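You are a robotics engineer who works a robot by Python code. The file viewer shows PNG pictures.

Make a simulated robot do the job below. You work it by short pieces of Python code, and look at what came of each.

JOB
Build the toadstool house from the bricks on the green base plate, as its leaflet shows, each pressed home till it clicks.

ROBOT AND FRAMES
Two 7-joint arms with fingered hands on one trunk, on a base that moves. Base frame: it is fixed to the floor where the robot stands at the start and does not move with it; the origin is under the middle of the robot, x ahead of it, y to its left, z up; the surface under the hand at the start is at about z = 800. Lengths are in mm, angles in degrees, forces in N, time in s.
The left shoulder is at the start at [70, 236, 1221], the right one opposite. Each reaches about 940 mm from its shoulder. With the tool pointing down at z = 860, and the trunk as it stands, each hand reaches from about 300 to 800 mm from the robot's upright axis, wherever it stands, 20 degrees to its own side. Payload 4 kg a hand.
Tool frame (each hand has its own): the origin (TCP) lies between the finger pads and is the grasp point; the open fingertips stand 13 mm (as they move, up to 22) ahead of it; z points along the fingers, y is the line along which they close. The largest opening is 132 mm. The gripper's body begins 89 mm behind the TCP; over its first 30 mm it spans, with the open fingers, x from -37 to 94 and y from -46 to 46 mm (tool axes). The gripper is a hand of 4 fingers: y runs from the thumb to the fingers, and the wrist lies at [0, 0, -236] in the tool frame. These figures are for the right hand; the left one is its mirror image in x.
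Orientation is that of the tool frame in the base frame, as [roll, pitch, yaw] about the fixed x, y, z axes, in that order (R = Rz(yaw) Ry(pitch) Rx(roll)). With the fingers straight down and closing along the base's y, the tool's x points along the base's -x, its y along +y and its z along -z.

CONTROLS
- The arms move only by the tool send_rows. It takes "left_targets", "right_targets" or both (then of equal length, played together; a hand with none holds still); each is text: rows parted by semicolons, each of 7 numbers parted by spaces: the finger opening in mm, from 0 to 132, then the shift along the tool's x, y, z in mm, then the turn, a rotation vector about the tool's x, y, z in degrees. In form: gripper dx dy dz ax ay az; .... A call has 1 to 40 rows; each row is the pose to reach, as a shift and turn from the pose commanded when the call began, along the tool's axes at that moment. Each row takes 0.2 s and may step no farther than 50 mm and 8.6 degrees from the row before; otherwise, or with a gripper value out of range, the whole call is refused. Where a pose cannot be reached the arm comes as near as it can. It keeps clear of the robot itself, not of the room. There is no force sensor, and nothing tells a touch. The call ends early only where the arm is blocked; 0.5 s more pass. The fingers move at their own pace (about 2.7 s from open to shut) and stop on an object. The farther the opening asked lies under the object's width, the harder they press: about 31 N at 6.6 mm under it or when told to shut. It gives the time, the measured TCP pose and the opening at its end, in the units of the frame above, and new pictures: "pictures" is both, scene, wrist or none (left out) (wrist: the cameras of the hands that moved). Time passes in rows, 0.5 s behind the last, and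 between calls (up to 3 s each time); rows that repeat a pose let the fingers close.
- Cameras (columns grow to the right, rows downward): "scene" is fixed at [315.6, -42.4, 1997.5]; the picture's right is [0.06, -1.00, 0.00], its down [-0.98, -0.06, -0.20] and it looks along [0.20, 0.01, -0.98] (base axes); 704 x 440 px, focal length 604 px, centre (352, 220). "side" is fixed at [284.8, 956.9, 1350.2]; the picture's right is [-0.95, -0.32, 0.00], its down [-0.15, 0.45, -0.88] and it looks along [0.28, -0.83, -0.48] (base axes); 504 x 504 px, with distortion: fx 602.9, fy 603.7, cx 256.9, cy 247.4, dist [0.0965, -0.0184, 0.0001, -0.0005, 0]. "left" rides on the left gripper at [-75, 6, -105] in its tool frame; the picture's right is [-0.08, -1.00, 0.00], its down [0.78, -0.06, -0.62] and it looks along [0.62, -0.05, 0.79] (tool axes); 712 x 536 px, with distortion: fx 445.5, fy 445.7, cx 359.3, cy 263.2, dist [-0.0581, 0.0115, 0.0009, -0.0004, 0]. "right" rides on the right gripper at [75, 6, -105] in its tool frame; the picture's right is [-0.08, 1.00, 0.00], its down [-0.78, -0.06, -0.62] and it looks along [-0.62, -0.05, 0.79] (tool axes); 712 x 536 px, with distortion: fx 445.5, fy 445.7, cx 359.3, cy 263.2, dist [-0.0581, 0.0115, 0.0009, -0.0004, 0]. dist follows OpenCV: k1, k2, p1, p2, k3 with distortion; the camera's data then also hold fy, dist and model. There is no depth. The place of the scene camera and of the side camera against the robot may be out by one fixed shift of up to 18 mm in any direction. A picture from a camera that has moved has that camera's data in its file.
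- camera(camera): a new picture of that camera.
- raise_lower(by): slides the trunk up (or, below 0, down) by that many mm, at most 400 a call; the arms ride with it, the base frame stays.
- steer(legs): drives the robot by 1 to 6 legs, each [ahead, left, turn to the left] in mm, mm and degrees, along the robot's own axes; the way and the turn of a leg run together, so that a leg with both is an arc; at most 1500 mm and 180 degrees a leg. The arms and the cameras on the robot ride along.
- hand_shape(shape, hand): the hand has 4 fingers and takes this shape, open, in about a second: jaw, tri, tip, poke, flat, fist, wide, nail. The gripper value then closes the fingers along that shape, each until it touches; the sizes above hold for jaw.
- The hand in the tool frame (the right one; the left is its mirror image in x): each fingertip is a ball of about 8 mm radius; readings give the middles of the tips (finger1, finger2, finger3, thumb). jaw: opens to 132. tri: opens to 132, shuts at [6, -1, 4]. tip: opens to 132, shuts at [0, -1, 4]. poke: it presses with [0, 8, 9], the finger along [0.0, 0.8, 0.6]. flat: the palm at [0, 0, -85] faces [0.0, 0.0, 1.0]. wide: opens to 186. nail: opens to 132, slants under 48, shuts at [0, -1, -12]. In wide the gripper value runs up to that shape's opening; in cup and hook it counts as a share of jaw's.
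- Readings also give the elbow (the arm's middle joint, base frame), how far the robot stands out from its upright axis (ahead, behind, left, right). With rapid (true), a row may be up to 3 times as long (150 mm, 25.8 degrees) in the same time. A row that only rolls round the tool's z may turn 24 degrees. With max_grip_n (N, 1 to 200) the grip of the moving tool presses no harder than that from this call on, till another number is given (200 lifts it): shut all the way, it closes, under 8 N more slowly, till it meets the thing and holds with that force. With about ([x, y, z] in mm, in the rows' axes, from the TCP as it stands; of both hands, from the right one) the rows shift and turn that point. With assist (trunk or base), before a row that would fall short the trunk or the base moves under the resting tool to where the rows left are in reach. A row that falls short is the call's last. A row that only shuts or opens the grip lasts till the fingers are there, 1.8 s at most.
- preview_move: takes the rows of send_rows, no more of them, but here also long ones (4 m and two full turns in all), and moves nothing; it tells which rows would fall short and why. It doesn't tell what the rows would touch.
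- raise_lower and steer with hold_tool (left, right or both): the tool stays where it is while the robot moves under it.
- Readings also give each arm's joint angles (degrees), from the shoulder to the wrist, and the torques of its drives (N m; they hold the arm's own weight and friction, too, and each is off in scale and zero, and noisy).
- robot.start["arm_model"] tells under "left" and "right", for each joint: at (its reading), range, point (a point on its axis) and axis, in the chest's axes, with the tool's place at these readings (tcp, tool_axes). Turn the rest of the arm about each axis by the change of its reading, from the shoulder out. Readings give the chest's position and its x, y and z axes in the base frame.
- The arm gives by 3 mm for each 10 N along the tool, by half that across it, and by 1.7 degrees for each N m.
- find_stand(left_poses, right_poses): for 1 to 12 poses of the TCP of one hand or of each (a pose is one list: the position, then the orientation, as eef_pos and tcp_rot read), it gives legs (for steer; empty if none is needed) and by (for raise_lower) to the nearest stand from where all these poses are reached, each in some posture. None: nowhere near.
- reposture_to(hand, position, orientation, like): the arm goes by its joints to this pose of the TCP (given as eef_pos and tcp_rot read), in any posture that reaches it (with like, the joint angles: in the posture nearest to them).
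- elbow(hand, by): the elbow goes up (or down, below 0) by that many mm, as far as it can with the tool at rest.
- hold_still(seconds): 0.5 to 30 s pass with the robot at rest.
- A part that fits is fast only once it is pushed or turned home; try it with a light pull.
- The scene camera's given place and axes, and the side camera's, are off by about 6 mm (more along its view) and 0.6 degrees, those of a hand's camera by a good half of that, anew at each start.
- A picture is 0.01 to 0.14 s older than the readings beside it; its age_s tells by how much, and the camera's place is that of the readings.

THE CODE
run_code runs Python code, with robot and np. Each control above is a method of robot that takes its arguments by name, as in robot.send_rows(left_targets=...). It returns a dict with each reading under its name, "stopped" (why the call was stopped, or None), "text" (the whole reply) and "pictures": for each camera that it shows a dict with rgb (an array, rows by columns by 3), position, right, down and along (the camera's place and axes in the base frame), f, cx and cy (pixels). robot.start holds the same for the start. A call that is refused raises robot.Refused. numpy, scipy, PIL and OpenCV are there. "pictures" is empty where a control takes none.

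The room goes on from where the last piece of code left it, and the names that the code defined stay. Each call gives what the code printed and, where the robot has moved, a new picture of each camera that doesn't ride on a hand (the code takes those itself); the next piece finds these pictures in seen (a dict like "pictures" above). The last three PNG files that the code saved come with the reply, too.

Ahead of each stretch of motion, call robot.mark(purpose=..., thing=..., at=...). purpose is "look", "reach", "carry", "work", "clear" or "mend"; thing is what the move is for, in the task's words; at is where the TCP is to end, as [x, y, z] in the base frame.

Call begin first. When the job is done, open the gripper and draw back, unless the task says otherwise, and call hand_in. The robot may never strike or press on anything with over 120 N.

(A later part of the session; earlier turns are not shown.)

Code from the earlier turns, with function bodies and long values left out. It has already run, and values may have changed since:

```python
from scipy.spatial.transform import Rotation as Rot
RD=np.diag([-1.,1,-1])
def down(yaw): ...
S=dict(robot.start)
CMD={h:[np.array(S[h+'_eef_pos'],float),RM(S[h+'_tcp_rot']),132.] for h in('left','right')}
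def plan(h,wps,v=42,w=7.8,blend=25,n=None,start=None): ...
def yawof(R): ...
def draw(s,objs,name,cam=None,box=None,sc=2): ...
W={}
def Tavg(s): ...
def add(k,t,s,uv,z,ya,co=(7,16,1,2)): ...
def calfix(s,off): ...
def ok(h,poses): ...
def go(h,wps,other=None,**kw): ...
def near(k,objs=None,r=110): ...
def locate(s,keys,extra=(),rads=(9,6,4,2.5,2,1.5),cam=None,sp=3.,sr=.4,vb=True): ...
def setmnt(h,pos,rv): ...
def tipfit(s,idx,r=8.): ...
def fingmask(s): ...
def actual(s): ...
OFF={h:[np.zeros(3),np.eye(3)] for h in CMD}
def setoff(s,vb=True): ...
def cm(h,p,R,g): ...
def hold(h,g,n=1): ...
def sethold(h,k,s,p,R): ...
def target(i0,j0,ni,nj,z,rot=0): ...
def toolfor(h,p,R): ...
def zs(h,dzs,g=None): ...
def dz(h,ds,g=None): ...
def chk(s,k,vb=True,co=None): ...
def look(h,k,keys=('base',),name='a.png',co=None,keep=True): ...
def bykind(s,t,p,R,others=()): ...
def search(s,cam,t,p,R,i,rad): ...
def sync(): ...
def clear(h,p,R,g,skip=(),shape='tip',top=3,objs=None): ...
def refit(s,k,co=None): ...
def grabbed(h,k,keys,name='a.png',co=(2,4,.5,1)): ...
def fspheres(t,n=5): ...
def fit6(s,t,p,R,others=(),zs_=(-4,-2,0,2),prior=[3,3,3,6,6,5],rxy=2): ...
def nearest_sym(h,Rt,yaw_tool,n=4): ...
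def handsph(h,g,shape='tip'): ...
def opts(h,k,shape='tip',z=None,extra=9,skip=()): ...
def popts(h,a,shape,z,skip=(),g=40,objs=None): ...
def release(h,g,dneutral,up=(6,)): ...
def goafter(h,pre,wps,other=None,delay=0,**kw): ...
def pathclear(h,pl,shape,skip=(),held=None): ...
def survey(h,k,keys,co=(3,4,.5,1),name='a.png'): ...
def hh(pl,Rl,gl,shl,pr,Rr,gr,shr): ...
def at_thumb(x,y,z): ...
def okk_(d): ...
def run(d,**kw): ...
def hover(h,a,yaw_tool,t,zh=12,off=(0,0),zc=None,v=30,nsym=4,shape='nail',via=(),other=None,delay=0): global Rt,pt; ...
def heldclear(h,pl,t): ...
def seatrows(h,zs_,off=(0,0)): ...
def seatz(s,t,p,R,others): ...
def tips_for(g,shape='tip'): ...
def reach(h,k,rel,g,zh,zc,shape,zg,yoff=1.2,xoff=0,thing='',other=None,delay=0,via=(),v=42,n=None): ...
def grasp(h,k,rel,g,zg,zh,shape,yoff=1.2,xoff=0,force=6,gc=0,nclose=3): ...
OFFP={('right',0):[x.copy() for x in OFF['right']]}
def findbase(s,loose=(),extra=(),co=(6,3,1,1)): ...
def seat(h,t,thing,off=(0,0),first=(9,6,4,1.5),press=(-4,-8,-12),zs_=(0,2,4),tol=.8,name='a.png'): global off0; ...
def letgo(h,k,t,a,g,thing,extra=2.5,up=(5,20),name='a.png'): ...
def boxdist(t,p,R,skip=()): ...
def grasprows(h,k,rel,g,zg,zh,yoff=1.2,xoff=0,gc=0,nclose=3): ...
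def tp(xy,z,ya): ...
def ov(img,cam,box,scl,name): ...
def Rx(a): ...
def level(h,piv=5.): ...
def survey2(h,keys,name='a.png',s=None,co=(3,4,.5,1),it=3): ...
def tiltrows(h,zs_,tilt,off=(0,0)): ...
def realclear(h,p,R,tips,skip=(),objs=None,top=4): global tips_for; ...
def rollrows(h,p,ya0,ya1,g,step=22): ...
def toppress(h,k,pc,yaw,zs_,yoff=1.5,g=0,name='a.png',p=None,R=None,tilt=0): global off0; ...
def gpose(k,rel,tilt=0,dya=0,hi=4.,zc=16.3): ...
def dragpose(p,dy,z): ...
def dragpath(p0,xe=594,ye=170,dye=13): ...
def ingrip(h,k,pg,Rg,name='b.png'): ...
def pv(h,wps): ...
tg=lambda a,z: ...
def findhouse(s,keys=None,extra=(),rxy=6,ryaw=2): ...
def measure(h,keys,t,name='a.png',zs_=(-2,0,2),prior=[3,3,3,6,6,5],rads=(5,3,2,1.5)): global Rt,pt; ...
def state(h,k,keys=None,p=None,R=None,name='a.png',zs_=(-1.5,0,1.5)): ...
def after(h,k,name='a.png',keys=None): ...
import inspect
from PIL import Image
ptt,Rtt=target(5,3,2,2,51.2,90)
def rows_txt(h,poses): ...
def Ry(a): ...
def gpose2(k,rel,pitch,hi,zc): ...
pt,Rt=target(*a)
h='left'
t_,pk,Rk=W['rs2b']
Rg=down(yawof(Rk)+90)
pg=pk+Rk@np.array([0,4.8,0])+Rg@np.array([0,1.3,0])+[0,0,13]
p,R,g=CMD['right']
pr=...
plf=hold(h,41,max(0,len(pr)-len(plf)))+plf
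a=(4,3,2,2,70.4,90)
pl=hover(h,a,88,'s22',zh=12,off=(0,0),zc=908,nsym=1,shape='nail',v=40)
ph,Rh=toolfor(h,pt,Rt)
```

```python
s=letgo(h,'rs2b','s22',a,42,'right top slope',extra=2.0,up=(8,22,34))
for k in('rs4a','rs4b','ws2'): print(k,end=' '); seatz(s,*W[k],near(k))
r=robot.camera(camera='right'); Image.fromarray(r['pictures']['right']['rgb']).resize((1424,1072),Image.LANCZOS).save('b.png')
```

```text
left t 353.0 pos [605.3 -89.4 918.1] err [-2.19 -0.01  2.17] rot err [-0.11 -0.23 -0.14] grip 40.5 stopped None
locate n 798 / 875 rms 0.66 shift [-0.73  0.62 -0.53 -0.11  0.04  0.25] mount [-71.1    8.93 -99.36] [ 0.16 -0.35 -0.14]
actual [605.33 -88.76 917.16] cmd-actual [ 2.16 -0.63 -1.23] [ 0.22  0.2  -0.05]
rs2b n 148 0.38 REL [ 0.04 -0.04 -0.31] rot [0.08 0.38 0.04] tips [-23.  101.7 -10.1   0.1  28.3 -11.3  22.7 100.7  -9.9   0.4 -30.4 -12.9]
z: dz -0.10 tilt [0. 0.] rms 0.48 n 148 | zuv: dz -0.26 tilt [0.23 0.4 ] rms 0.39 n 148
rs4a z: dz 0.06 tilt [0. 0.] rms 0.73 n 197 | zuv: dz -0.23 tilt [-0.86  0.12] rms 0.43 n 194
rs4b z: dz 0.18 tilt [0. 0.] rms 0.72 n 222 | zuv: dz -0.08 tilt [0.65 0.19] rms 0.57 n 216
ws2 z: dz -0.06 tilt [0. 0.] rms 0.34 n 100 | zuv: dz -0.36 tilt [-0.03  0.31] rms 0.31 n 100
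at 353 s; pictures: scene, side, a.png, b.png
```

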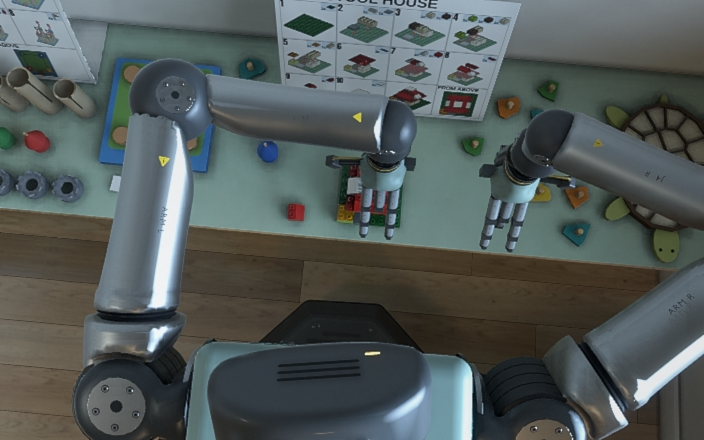

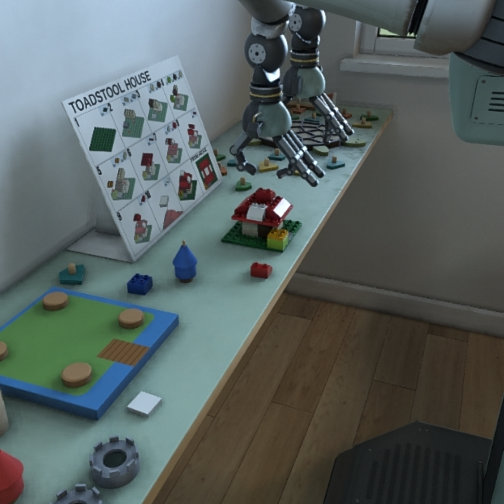

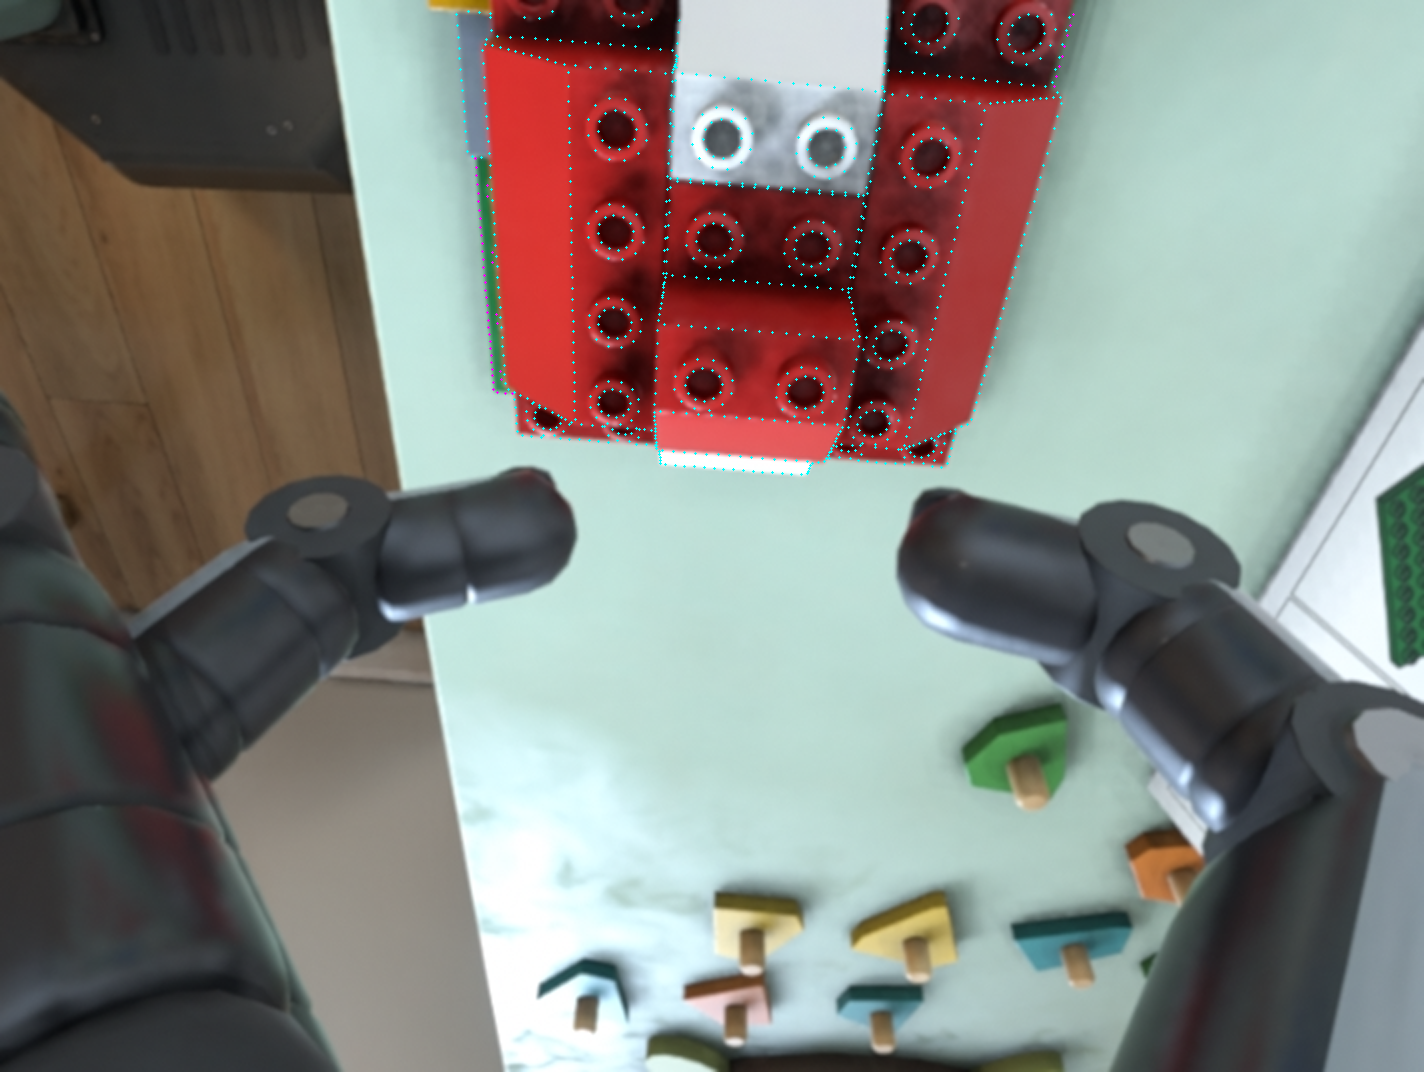

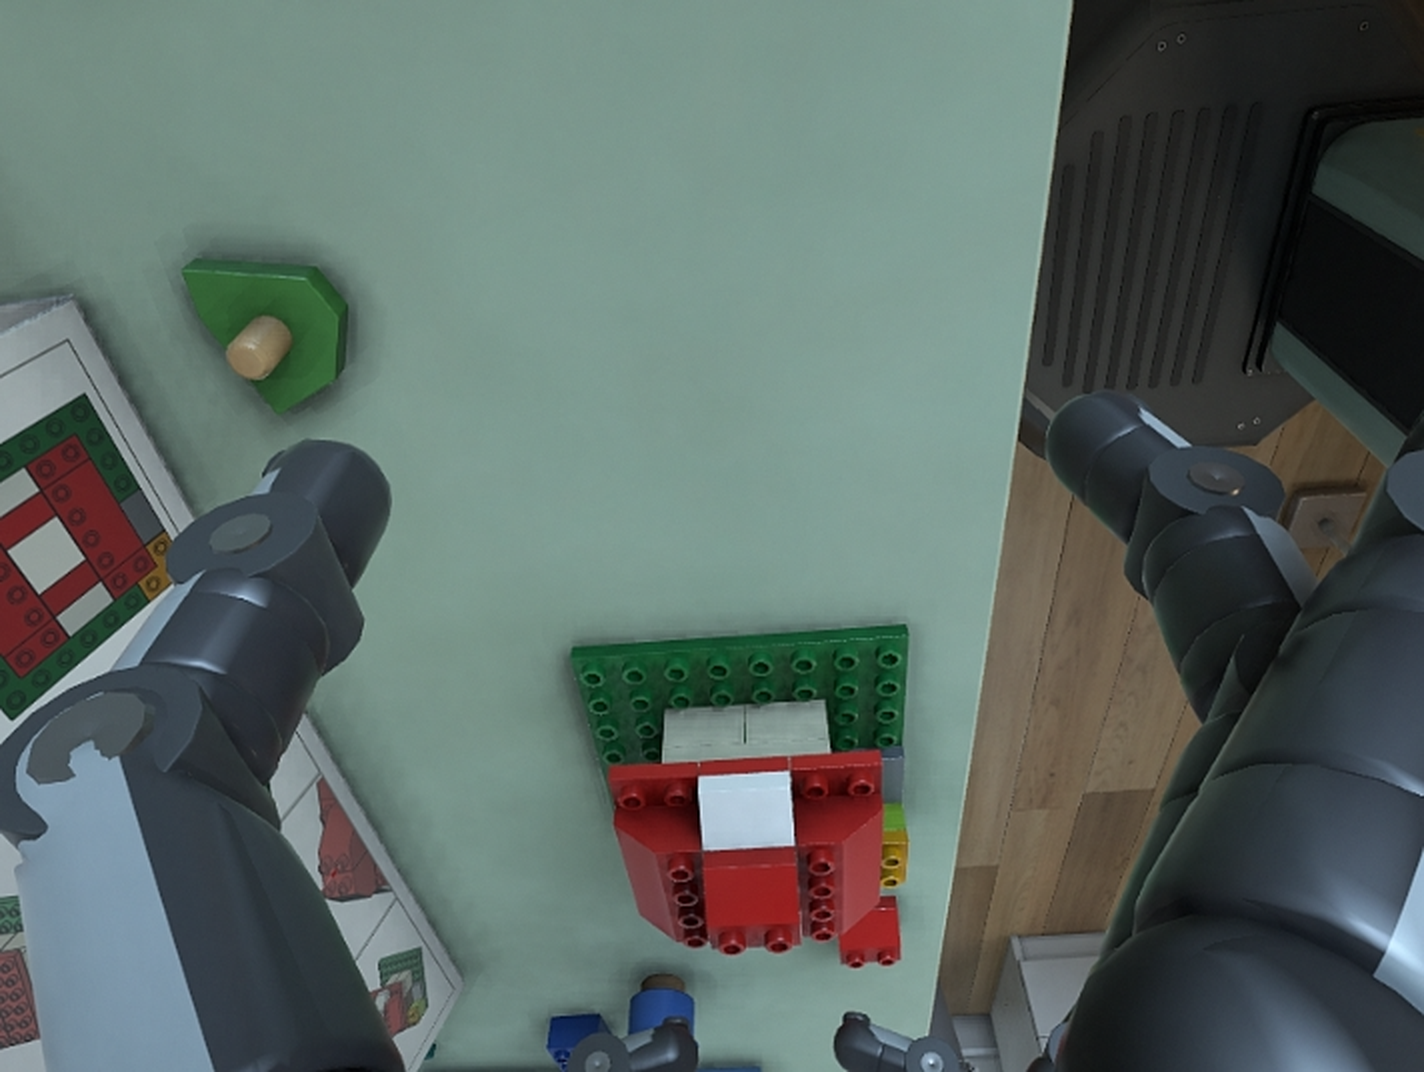

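```python
t_,pk,Rk=W['rs2a']; Rg=down(yawof(Rk)+270); pg=pk+Rk@np.array([0,4.8,0])+Rg@np.array([0,1.3,0])+[0,0,13]
print(pg,[clear(h,pg+[0,0,z],Rg,41,skip=['rs2a'],shape='nail',top=2) for z in(0,15,30,50)])
p0=CMD[h][0]-OFF[h][0]
OFF[h]=[np.array([1.,0.,-1.]),np.eye(3)]
wps=[cm(h,p0+(np.r_[pg[:2],920]-p0)*.55+[0,0,4],down(165),42),cm(h,np.r_[pg[:2]+[-6,-4],908],down(255),42),cm(h,np.r_[pg[:2],878],Rg,42),cm(h,np.r_[pg[:2],841],Rg,42)]
pl=plan(h,wps,v=40,w=8.2,blend=20); print(len(pl)); pathclear(h,pl,'nail')
okk_({h:pl})
ptt,Rtt=target(2,3,2,2,70.4,-90)
pv(h,wps+[(pg,Rg,30),(pg+[0,0,100],Rg,30),((pg+ptt)/2+[0,0,80],down(180),30),(ptt+[0,0,45],down(88),30),(ptt+[0,0,5],down(88),30)])
```

```text
[561.9  76.8 813. ] [[(8.0, 'tower', 'f1'), (16.5, 'tower', 'f1')], [(8.0, 'tower', 'f1'), (16.5, 'tower', 'f1')], [(12.6, 'tower', 'f1'), (16.5, 'tower', 'f1')], [(21.8, 'tower', 'f1'), (23.5, 'tower', 'f1')]]
25
path clearance (11.4, 'tower', 'f1', array([563.,  77., 840.]))
Traceback (most recent call last):
  File "code202", line 7, in <module>
    okk_({h:pl})
    ~~~~^^^^^^^^
  File "code62", line 5, in okk_
    if 'fall short' in t: raise Exception(t)
                          ^^^^^^^^^^^^^^^^^^
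Exception: left hand would fall short: row 23, 24, 25 (row 23: joint 5, 7 at its end (1 is at the shoulder); short by 17.0 mm and 8.0 degrees; another posture of the arm reaches the last pose; with assist the robot looks for a place from which the rows are in reach)
left fingertips at the last pose, as now bent (base frame): [[662.0, 55.0, 851.0], [589.0, 77.0, 851.0], [662.0, 101.0, 850.0], [531.0, 76.0, 853.0]]
at 353 s; pictures: scene, side
```

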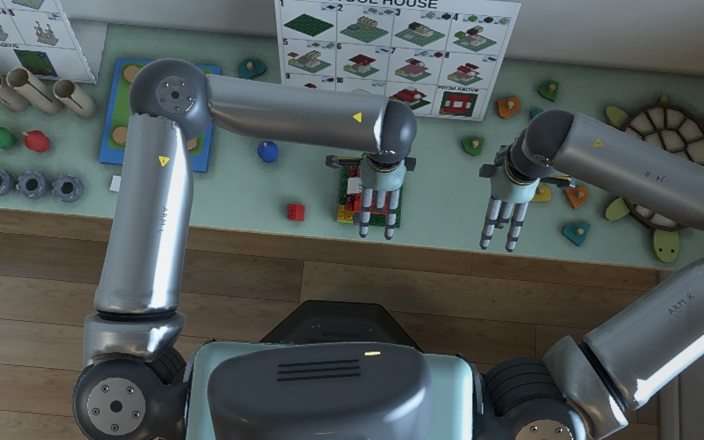

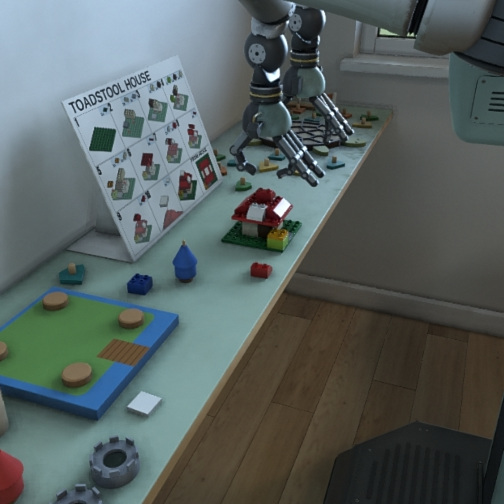

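```python
print(S['left_joint angles'],S['right_joint angles'],S['left_elbow'])
def pv2(h,wps):
    pl=plan(h,wps,v=60,w=12); pl=pl[::max(1,int(np.ceil(len(pl)/36)))]+[pl[-1]]
    t=robot.preview_move(**{h+'_targets':rows_txt(h,pl)})['text']; print(h,len(pl),t.split('\n')[0][:200])
mid=(pg+ptt)/2
for ya in(-89.4,-84):
    Rq=down(ya)
    pv2('left',[(np.r_[mid[:2],925],down(0),42),(pg+[0,0,100],Rq,42),(pg,Rq,42),(pg+[0,0,100],Rq,42),(np.r_[mid[:2],925],down(0),42),(ptt+[0,0,45],down(ya+177.7),30),(ptt+[0,0,5],down(ya+177.7),30)])
for ya in(270.6,266,262):
    Rq=down(ya)
    pv2('left',[(np.r_[mid[:2],925],down(150),42),(pg+[0,0,100],down(220),42),(pg+[0,0,60],Rq,42),(pg,Rq,42),(pg+[0,0,100],Rq,42),(np.r_[mid[:2],925],down(180),42),(ptt+[0,0,45],down(ya-182.3),30),(ptt+[0,0,5],down(ya-182.3),30)])
for ya in(90.6,96,100):
    Rq=down(ya)
    pv2('right',[(np.r_[mid[:2],935],Rq,42),(pg+[0,0,100],Rq,42),(pg+[0,0,9],Rq,42),(pg+[0,0,100],Rq,42),(np.r_[mid[:2],925],down(0),42),(ptt+[0,0,55],down(ya-182.3),30),(ptt+[0,0,10],down(ya-182.3),30)])
for ya in(270.6,265):
    Rq=down(ya)
    pv2('right',[(np.r_[mid[:2],935],down(180),42),(pg+[0,0,100],Rq,42),(pg+[0,0,9],Rq,42),(pg+[0,0,100],Rq,42),(np.r_[mid[:2],925],down(180),42),(ptt+[0,0,55],down(ya-182.3),30),(ptt+[0,0,10],down(ya-182.3),30)])
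```

```text
[102.6, 1.0, -109.5, 97.7, -68.6, 10.7, 5.0] [117.9, 52.4, -127.6, 124.2, -68.6, 5.3, -20.4] [575.4, 182.5, 1324.3]
left 37 every row is in reach
left 36 every row is in reach
left 37 left hand would fall short: row 16, 17, 18, 19, 20 (row 16: joint 5, 7 at its end (1 is at the shoulder); short by 6.0 mm and 6.0 degrees; another posture of the arm reaches the last pose; with assist
left 36 left hand would fall short: row 18 (row 18: joint 5, 7 at its end (1 is at the shoulder); short by 48.0 mm and 0.0 degrees; another posture of the arm reaches the last pose; with assist the robot look
left 36 every row is in reach
right 28 right hand would fall short: row 3, 4, 5, 6, 7, 8, 9, 10, 11, 12, 13, 14, 15, 16, 17, 18, 19, 20, 21, 22, 23, 24, 25, 26, 27, 28 (row 3: the arm would meet the other arm; short by 14.0 mm and 0.0 degr
right 28 right hand would fall short: row 3, 4, 5, 6, 7, 8, 9, 10, 11, 12, 13, 14, 15, 16, 17, 18, 19, 20, 21, 22, 23, 24, 25, 26, 27, 28 (row 3: the arm would meet the other arm; short by 14.0 mm and 0.0 degr
right 28 right hand would fall short: row 3, 4, 5, 6, 7, 8, 9, 10, 11, 12, 13, 14, 15, 16, 17, 18, 19, 20, 21, 22, 23, 24, 25, 26, 27, 28 (row 3: the arm would meet the other arm; short by 14.0 mm and 1.0 degr
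right 37 right hand would fall short: row 5, 6, 7, 8, 9, 10, 11, 12, 13, 14, 15, 16, 17, 18, 19, 20, 21, 22, 23, 24, 25, 26, 27, 28, 29, 30, 31, 32, 33, 34, 35, 36, 37 (row 5: the arm would meet the other arm;
right 37 right hand would fall short: row 5, 6, 7, 8, 9, 10, 11, 12, 13, 14, 15, 16, 17, 18, 19, 20, 21, 22, 23, 24, 25, 26, 27, 28, 29, 30, 31, 32, 33, 34, 35, 36, 37 (row 5: the arm would meet the other arm;
at 353 s; pictures: scene, side
```

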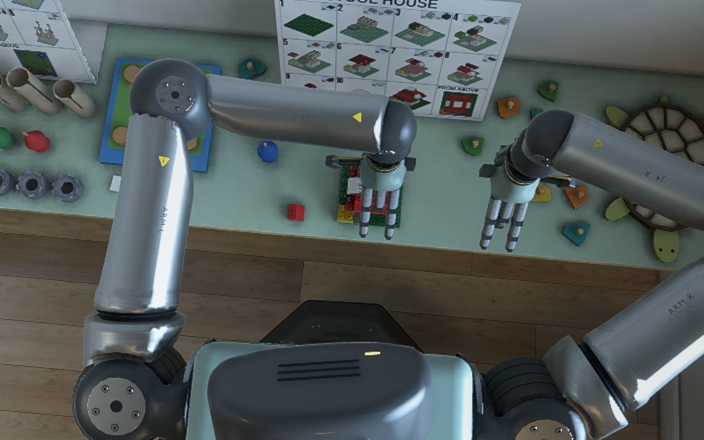

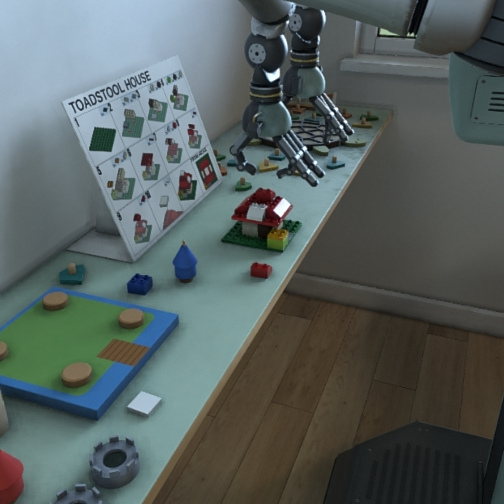

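```python
Rg=down(yawof(Rk)-90); 
wps=[cm(h,p0+(np.r_[pg[:2],920]-p0)*.6+[0,0,4],down(0),42),cm(h,np.r_[pg[:2],905],down(-86),42),cm(h,np.r_[pg[:2],878],Rg,42),cm(h,np.r_[pg[:2],843],Rg,42)]
pl=plan(h,wps,v=36,w=8.2,blend=16); print(len(pl),[(round(p[2]),round(yawof(R@RD))) for p,R,g in pl[-7:]]); pathclear(h,pl,'nail')
robot.mark(purpose='reach',thing='small red slope for the left of the top',at=[float(v) for v in pg])
run({h:pl}); print(S['left_joint angles'])
s=survey2(h,['rs2a'])
```

```text
25 [(910, -59), (908, -67), (906, -75), (904, -83), (881, -89), (855, -89), (842, -89)]
path clearance (12.6, 'tower', 'f1', array([563.,  77., 842.]))
left t 358.5 pos [561.9  77.  842.7] err [-1.   0.2  0.7] rot err [-0.1   0.1   0.13] grip 40.5 stopped None
[112.1, 13.9, -139.4, 121.5, -42.0, -1.6, -172.2]
locate n 138 / 144 rms 0.43 shift [ 0.03  0.04  0.01 -0.02  0.01  0.  ] mount [ -70.81    8.33 -100.73] [ 0.24 -0.51  0.1 ]
actual [561.64  76.6  843.19] cmd-actual [ 1.26  0.2  -1.19] [ 0.19 -0.13 -0.06]
rs2a [561.3  72.5 800. ] 0.7 moved [0.62 0.51]
at 358 s; pictures: scene, side, a.png
```

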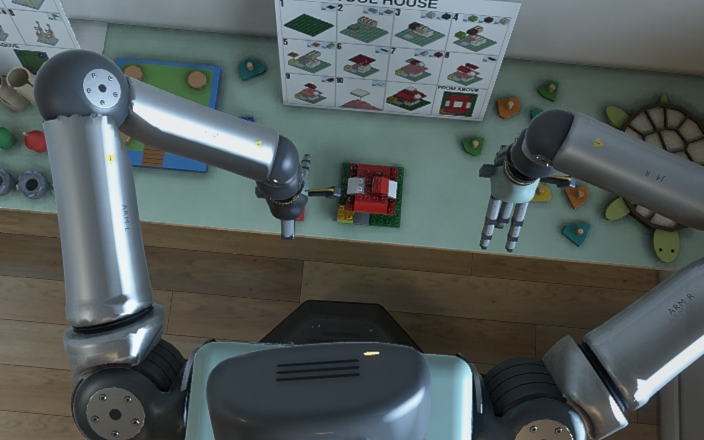

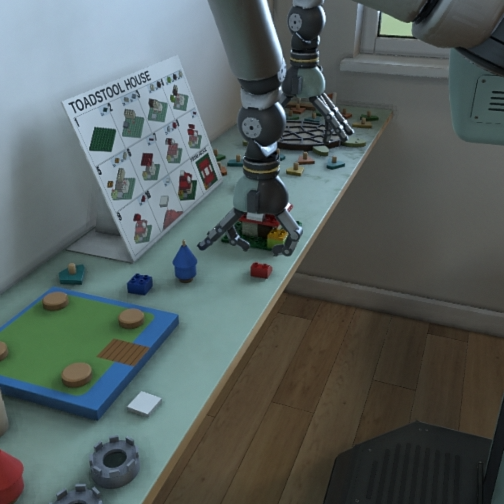

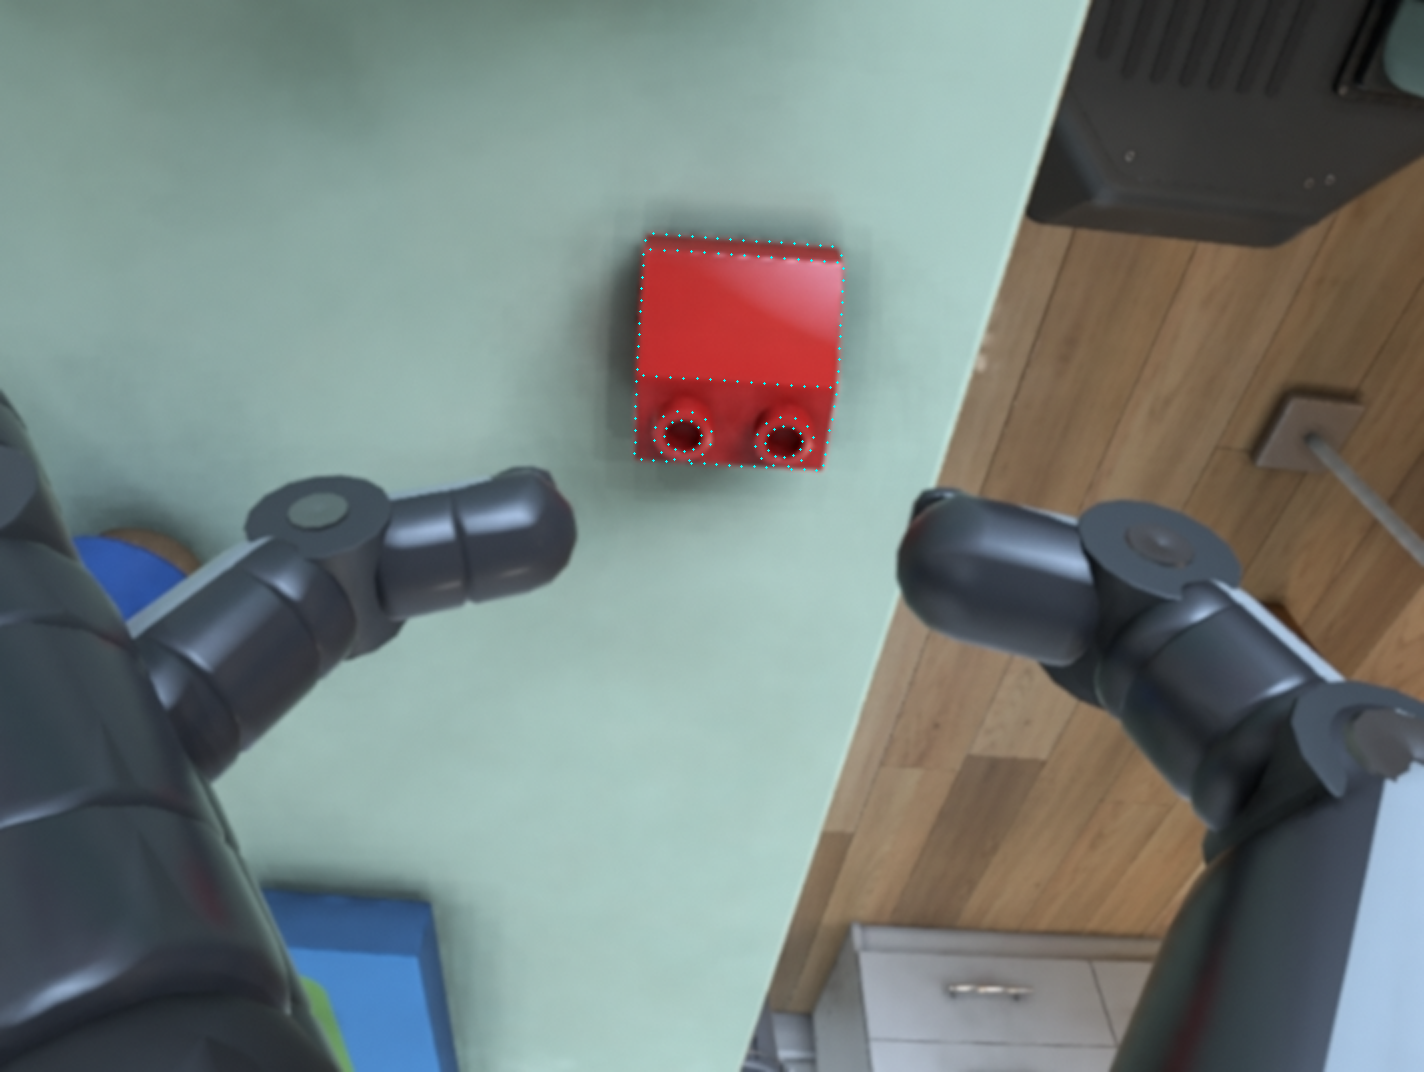

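```python
import cv2
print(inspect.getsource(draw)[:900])
r=robot.camera(camera='left'); P=r['pictures']['left']; print({k:v for k,v in P.items() if k!='rgb'})
cam=s['cam']; print(type(cam), cam if not isinstance(cam,dict) else cam.keys())
```

```text
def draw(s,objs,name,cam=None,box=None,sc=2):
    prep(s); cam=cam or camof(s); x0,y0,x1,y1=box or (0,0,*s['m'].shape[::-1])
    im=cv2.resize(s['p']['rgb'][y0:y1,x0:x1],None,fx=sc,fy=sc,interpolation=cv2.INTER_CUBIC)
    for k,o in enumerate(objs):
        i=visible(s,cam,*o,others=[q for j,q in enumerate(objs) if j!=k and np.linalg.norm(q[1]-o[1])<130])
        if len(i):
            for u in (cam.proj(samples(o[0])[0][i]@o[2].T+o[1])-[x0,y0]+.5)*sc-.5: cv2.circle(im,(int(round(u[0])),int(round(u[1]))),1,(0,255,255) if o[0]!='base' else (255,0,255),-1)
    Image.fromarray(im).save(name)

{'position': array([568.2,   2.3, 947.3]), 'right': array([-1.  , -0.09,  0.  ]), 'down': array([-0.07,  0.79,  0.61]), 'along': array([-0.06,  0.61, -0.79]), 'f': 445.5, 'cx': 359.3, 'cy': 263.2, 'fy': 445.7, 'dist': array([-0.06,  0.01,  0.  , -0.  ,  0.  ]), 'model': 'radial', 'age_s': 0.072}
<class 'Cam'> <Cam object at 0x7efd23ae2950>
at 358 s; pictures: none, as the robot has not moved
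```

```python
im=cv2.resize(s['p']['rgb'],None,fx=2,fy=2,interpolation=cv2.INTER_CUBIC)
th=np.linspace(0,2*np.pi,50)
for rr,z,c in((15,800,(255,255,0)),(17.5,815,(0,255,0)),(21.5,840,(255,0,255))):
    for u in (cam.proj(np.c_[679+rr*np.cos(th),135.5+rr*np.sin(th),np.full(50,z)])+.5)*2-.5: cv2.circle(im,(int(u[0]),int(u[1])),2,c,-1)
Image.fromarray(im[400:800,0:500]).resize((1000,800)).save('a.png')
Rg=down(yawof(W['rs2a'][2])-90); t_,pk,Rk=W['rs2a']; pg=pk+Rk@np.array([0,4.5,0])+Rg@np.array([0,1.3,0])+[0,0,13]
print(pg,clear(h,pg,Rg,41,skip=['rs2a'],shape='nail'),realclear(h,pg,Rg,S['left_fingertips'],skip=['rs2a']))
```

```text
[562.51  77.01 813.  ] [(7.4, 'tower', 'f1'), (15.9, 'tower', 'f1'), (22.9, 'tower', 'f1')] [(9.3, 'tower', 'f3'), (17.8, 'tower', 'f3'), (24.8, 'tower', 'f3'), (46.9, 'ws2', 'body')]
at 358 s; pictures: a.png
```

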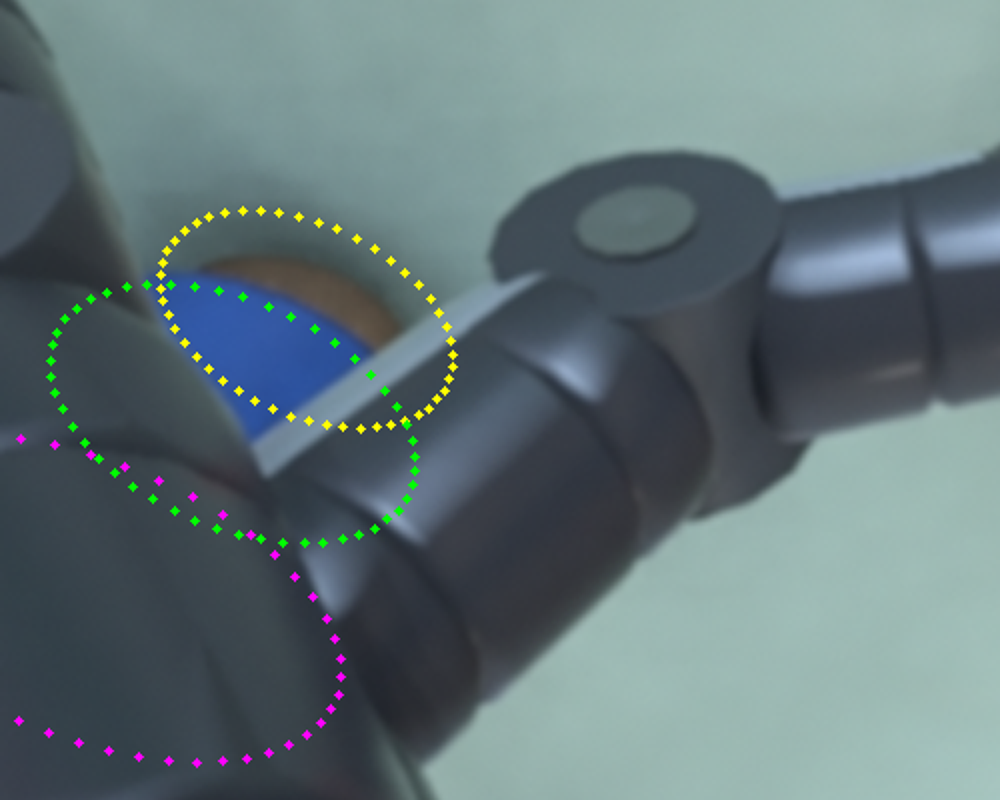

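```python
plf=[cm(h,pg+[0,0,zz],Rg,41) for zz in (23,15,8,2,0)]; plf+=[(plf[-1][0],plf[-1][1],0)]*4
run({h:plf},max_grip_n=6)
s=ingrip(h,'rs2a',pg,Rg)
```

```text
left t 361.7 pos [561.6  77.3 813. ] err [-2.17  0.09  1.19] rot err [-0.29  0.02  0.05] grip 25.6 stopped None
112 0.48 [560.58  73.26 799.74]
in hand [-4.55 -1.38 13.23] tilt/yaw [ 0.4  -0.67 89.36]
[-23.1  91.2  -2.1  -0.2  19.  -11.3  22.9  90.4  -2.1   0.4 -23.6 -13. ]
at 362 s; pictures: scene, side, b.png
```

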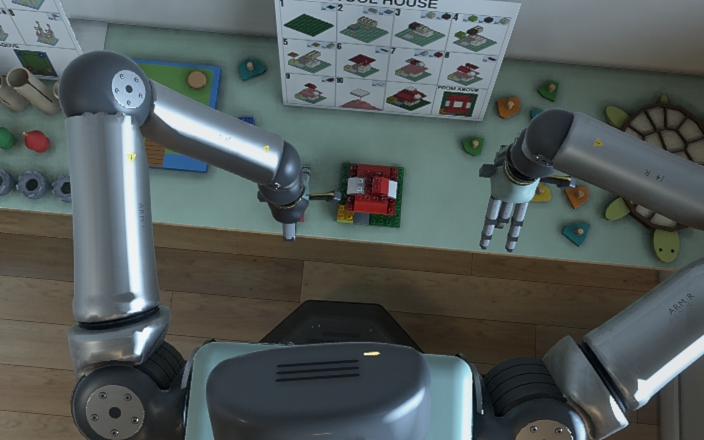

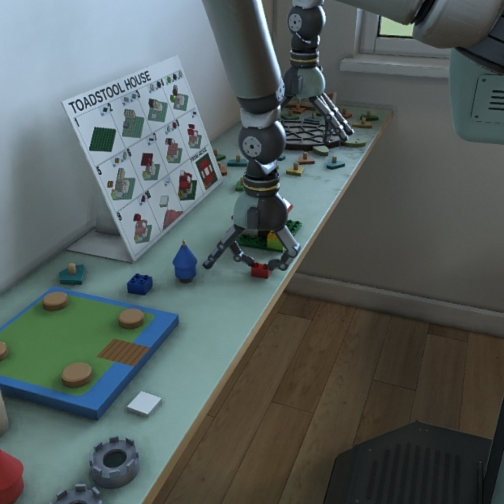

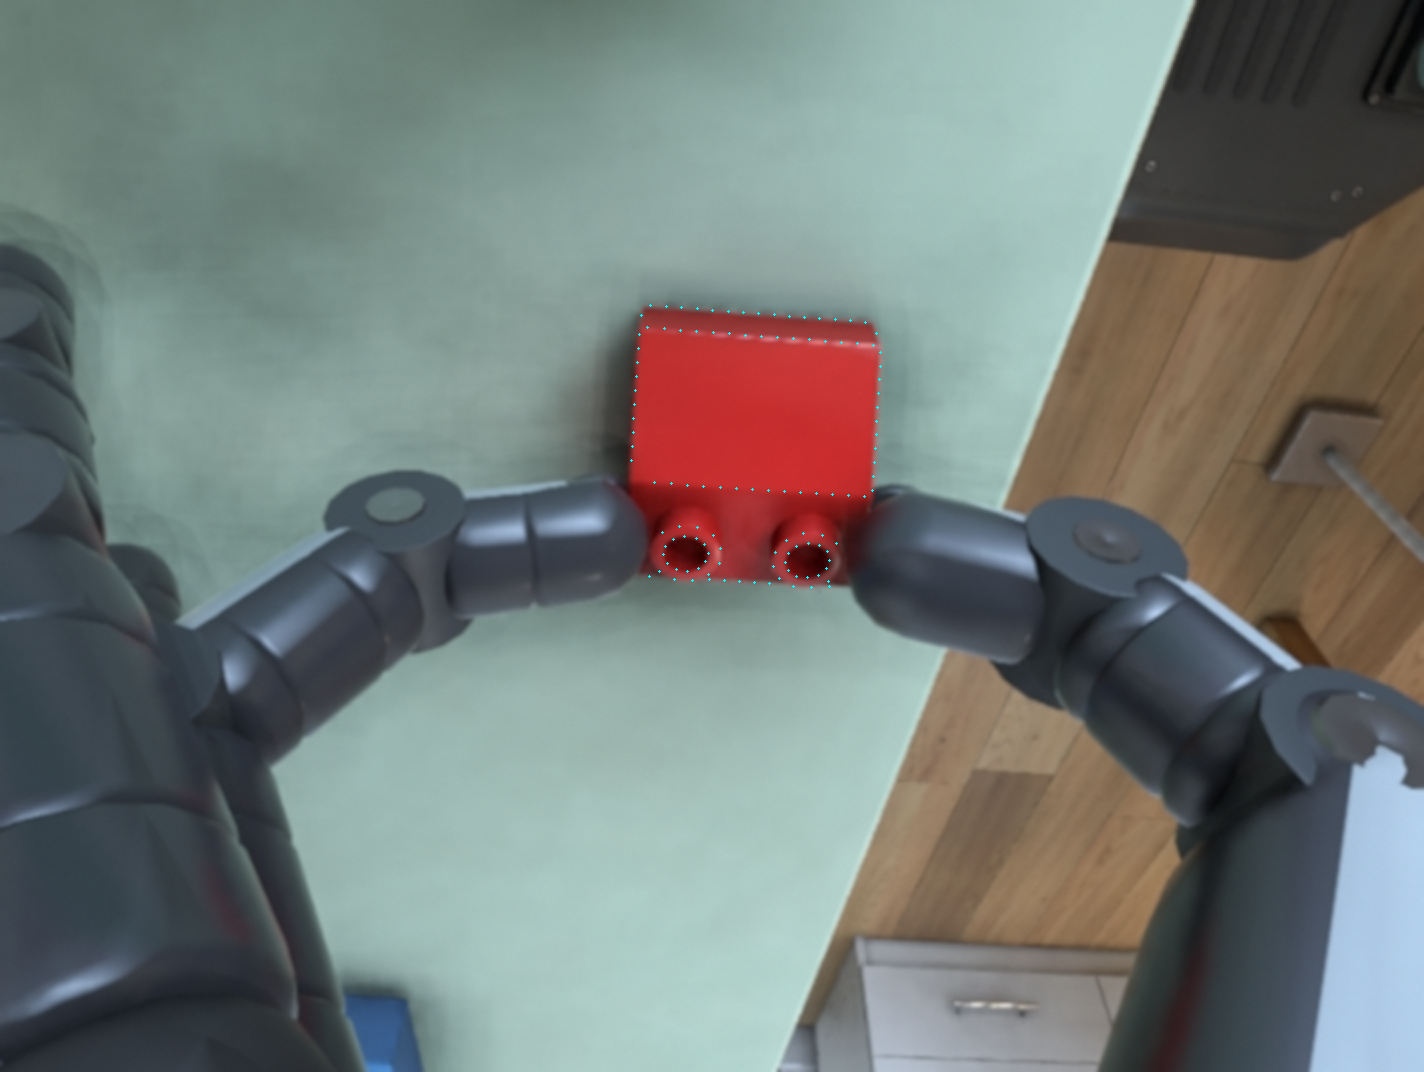

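```python
W.pop('rs2a')
a=(2,3,2,2,70.4,-90)
OFF[h]=[np.array([1.2,-0.3,-1.2]),Rot.from_rotvec([0.22,0.15,-0.1],degrees=True).as_matrix()]
pt,Rt=target(*a); ph,Rh=toolfor(h,pt,Rt)
via=[cm(h,np.r_[(CMD[h][0][:2]+ph[:2])/2,917],down(0),0)]
pl=hover(h,a,88,'s22',zh=12,off=(-5,0),zc=914,nsym=1,shape='nail',v=34,via=via)
robot.mark(purpose='carry',thing='small red slope for the left of the top',at=[float(v) for v in ph])
print('seated clearance',realclear(h,ph,Rh,S['left_fingertips']))
print(len(pl),[(round(p[2]),round(yawof(R@RD))) for p,R,g in pl]); okk_({h:pl})
```

```text
hover [607.21 -61.32 895.59] [-0.23 -0.83 89.27]
path clearance (7.0, 'tower', 'f1', array([564.,  77., 830.]))
held clearance (5.4, 'rs2b', array([607., -61., 896.]))
seated clearance [(5.2, 'rs2b', 'th'), (12.0, 'rs4b', 'f2'), (12.5, 'rs4a', 'th'), (13.6, 'r22', 'f2')]
28 [(830, -89), (864, -89), (898, -89), (914, -85), (914, -78), (914, -70), (915, -62), (915, -54), (915, -47), (915, -39), (915, -31), (915, -23), (915, -16), (916, -8), (916, 0), (916, 7), (915, 15), (915, 23), (915, 31), (915, 38), (914, 46), (914, 54), (914, 62), (913, 69), (913, 77), (913, 85), (906, 89), (894, 89)]
at 362 s; pictures: scene, side
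```

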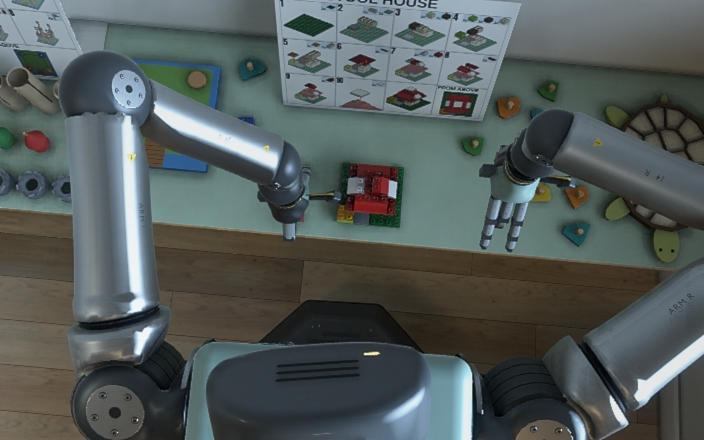

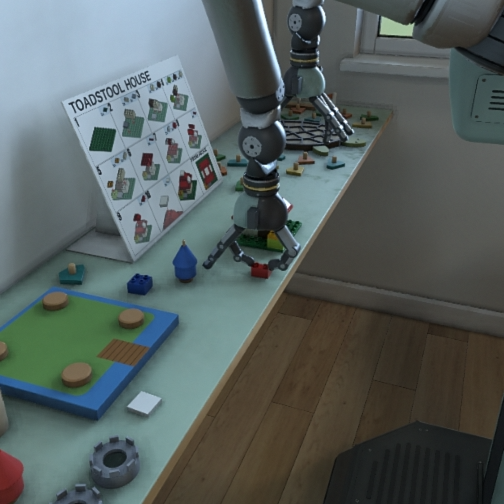

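```python
run({h:pl})
s,p2,R2=measure(h,None,'s22')
```

```text
left t 367.8 pos [606.3 -61.5 894.8] err [-2.11  0.12  0.41] rot err [ 0.09 -0.08 -0.07] grip 23.8 stopped None
locate n 1025 / 1134 rms 0.54 shift [-0.18  1.74  1.01 -0.18  0.06  0.27] mount [ -72.25    8.4  -100.89] [ 0.14 -0.28 -0.18]
actual [606.84 -60.48 895.24] cmd-actual [ 1.57 -1.15 -0.85] [ 0.07  0.07 -0.16]
fit 94 / 118 0.39
in hand [-4.7  -1.51 13.98] tilt/yaw [ 0.21 -2.55 89.6 ]
REL target [-6.03 -0.28 10.92] rot [-1.96  0.33  0.31] tips [-23.1  84.7   0.5   0.2  18.2 -10.6  23.3  78.5   3.1   0.2 -23.8 -11.6]
at 368 s; pictures: scene, side, a.png
```

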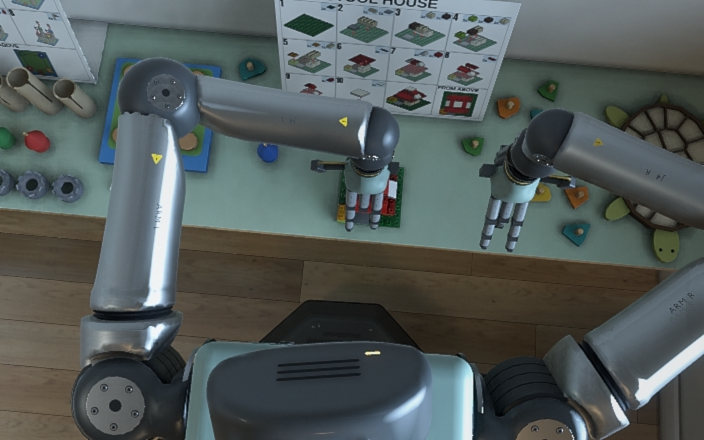

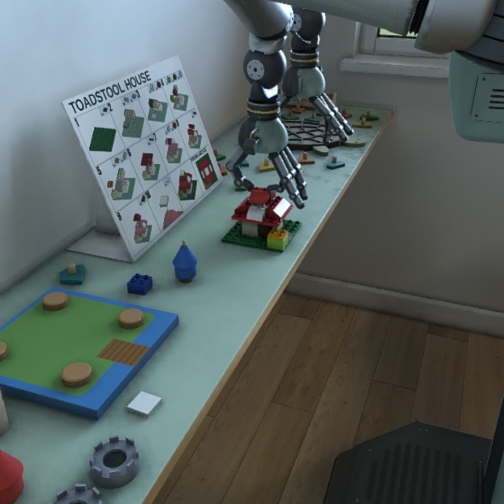

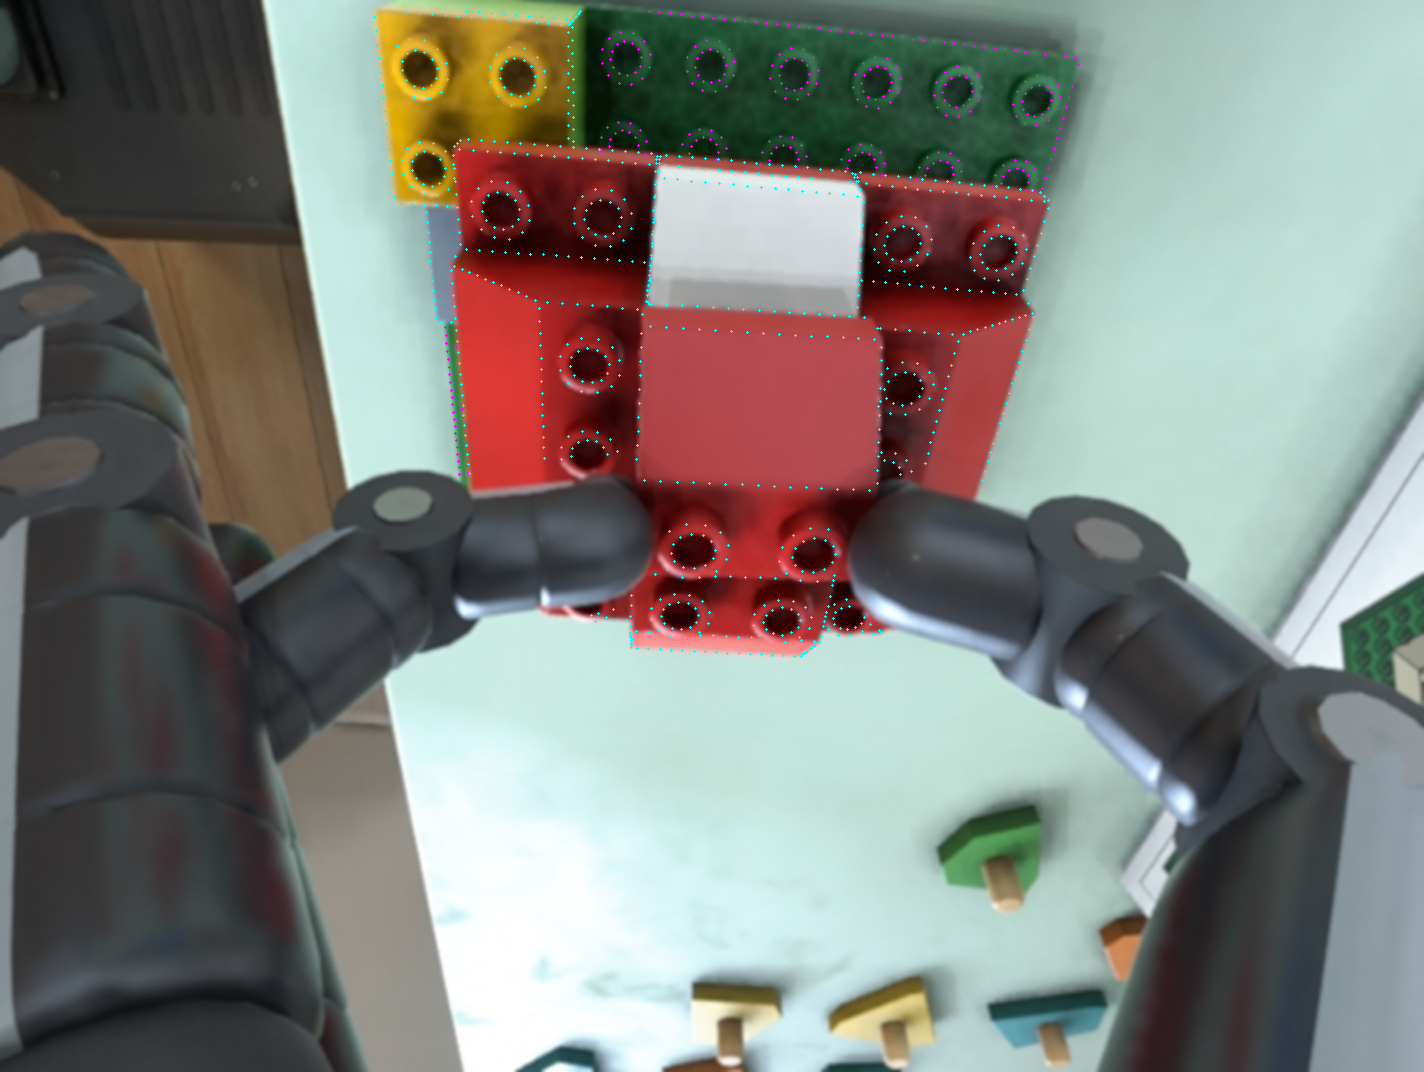

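```python
s,p2,R2=seat(h,'s22','left top slope',off=(-0.1,0),first=(9,7,5.2,3.8,1.5),press=(-4,-8,-11.5,-14))
```

```text
left t 369.1 pos [605.7 -66.8 886.7] err [-2.35  0.66  1.77] rot err [-0.26  0.08  0.22] grip 24.1 stopped None
locate n 941 / 1022 rms 0.59 shift [ 0.37  1.8   0.38 -0.19  0.01  0.09] mount [ -72.31    7.84 -100.26] [ 0.19 -0.27 -0.  ]
actual [606.35 -66.2  887.35] cmd-actual [ 1.7  -1.26 -2.42] [ 0.4  -0.11 -0.22]
fit 92 / 116 0.53
in hand [-4.76 -1.62 13.61] tilt/yaw [ 0.12 -1.39 89.75]
REL target [-0.19 -0.08  3.42] rot [ 0.99 -0.25  0.22] tips [-23.1  84.7   0.5   0.8  18.4 -11.   23.3  78.5   3.1   0.2 -23.8 -11.6]
force 5
left t 370.3 pos [608.1 -69.4 879.9] err [ 0.05 -1.94  8.97] rot err [-0.56 -0.31  0.22] grip 27.9 stopped None
house moved [ 0.19 -2.2   0.  ] -0.16
locate n 973 / 1097 rms 0.65 shift [ 0.15  0.34  0.2  -0.19  0.09  0.01] mount [ -70.85    8.05 -100.09] [ 0.11 -0.27  0.08]
actual [607.91 -68.59 879.8 ] cmd-actual [ 0.14  1.14 -8.87] [ 0.64  0.24 -0.19]
fit 108 / 118 0.45
in hand [-4.7  -0.7   9.67] tilt/yaw [-0.58 -2.08 89.94]
REL target [ 0.07  0.23 -0.26] rot [0.65 0.21 0.53] tips [-23.1  84.7   0.5   0.2  19.9 -11.4  23.3  78.5   3.1   0.1 -25.1 -14.6]
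force 27
z: dz -0.10 tilt [0. 0.] rms 0.47 n 112 | zuv: dz -0.13 tilt [-0.06  0.08] rms 0.49 n 112
at 370 s; pictures: scene, side, a.png
```

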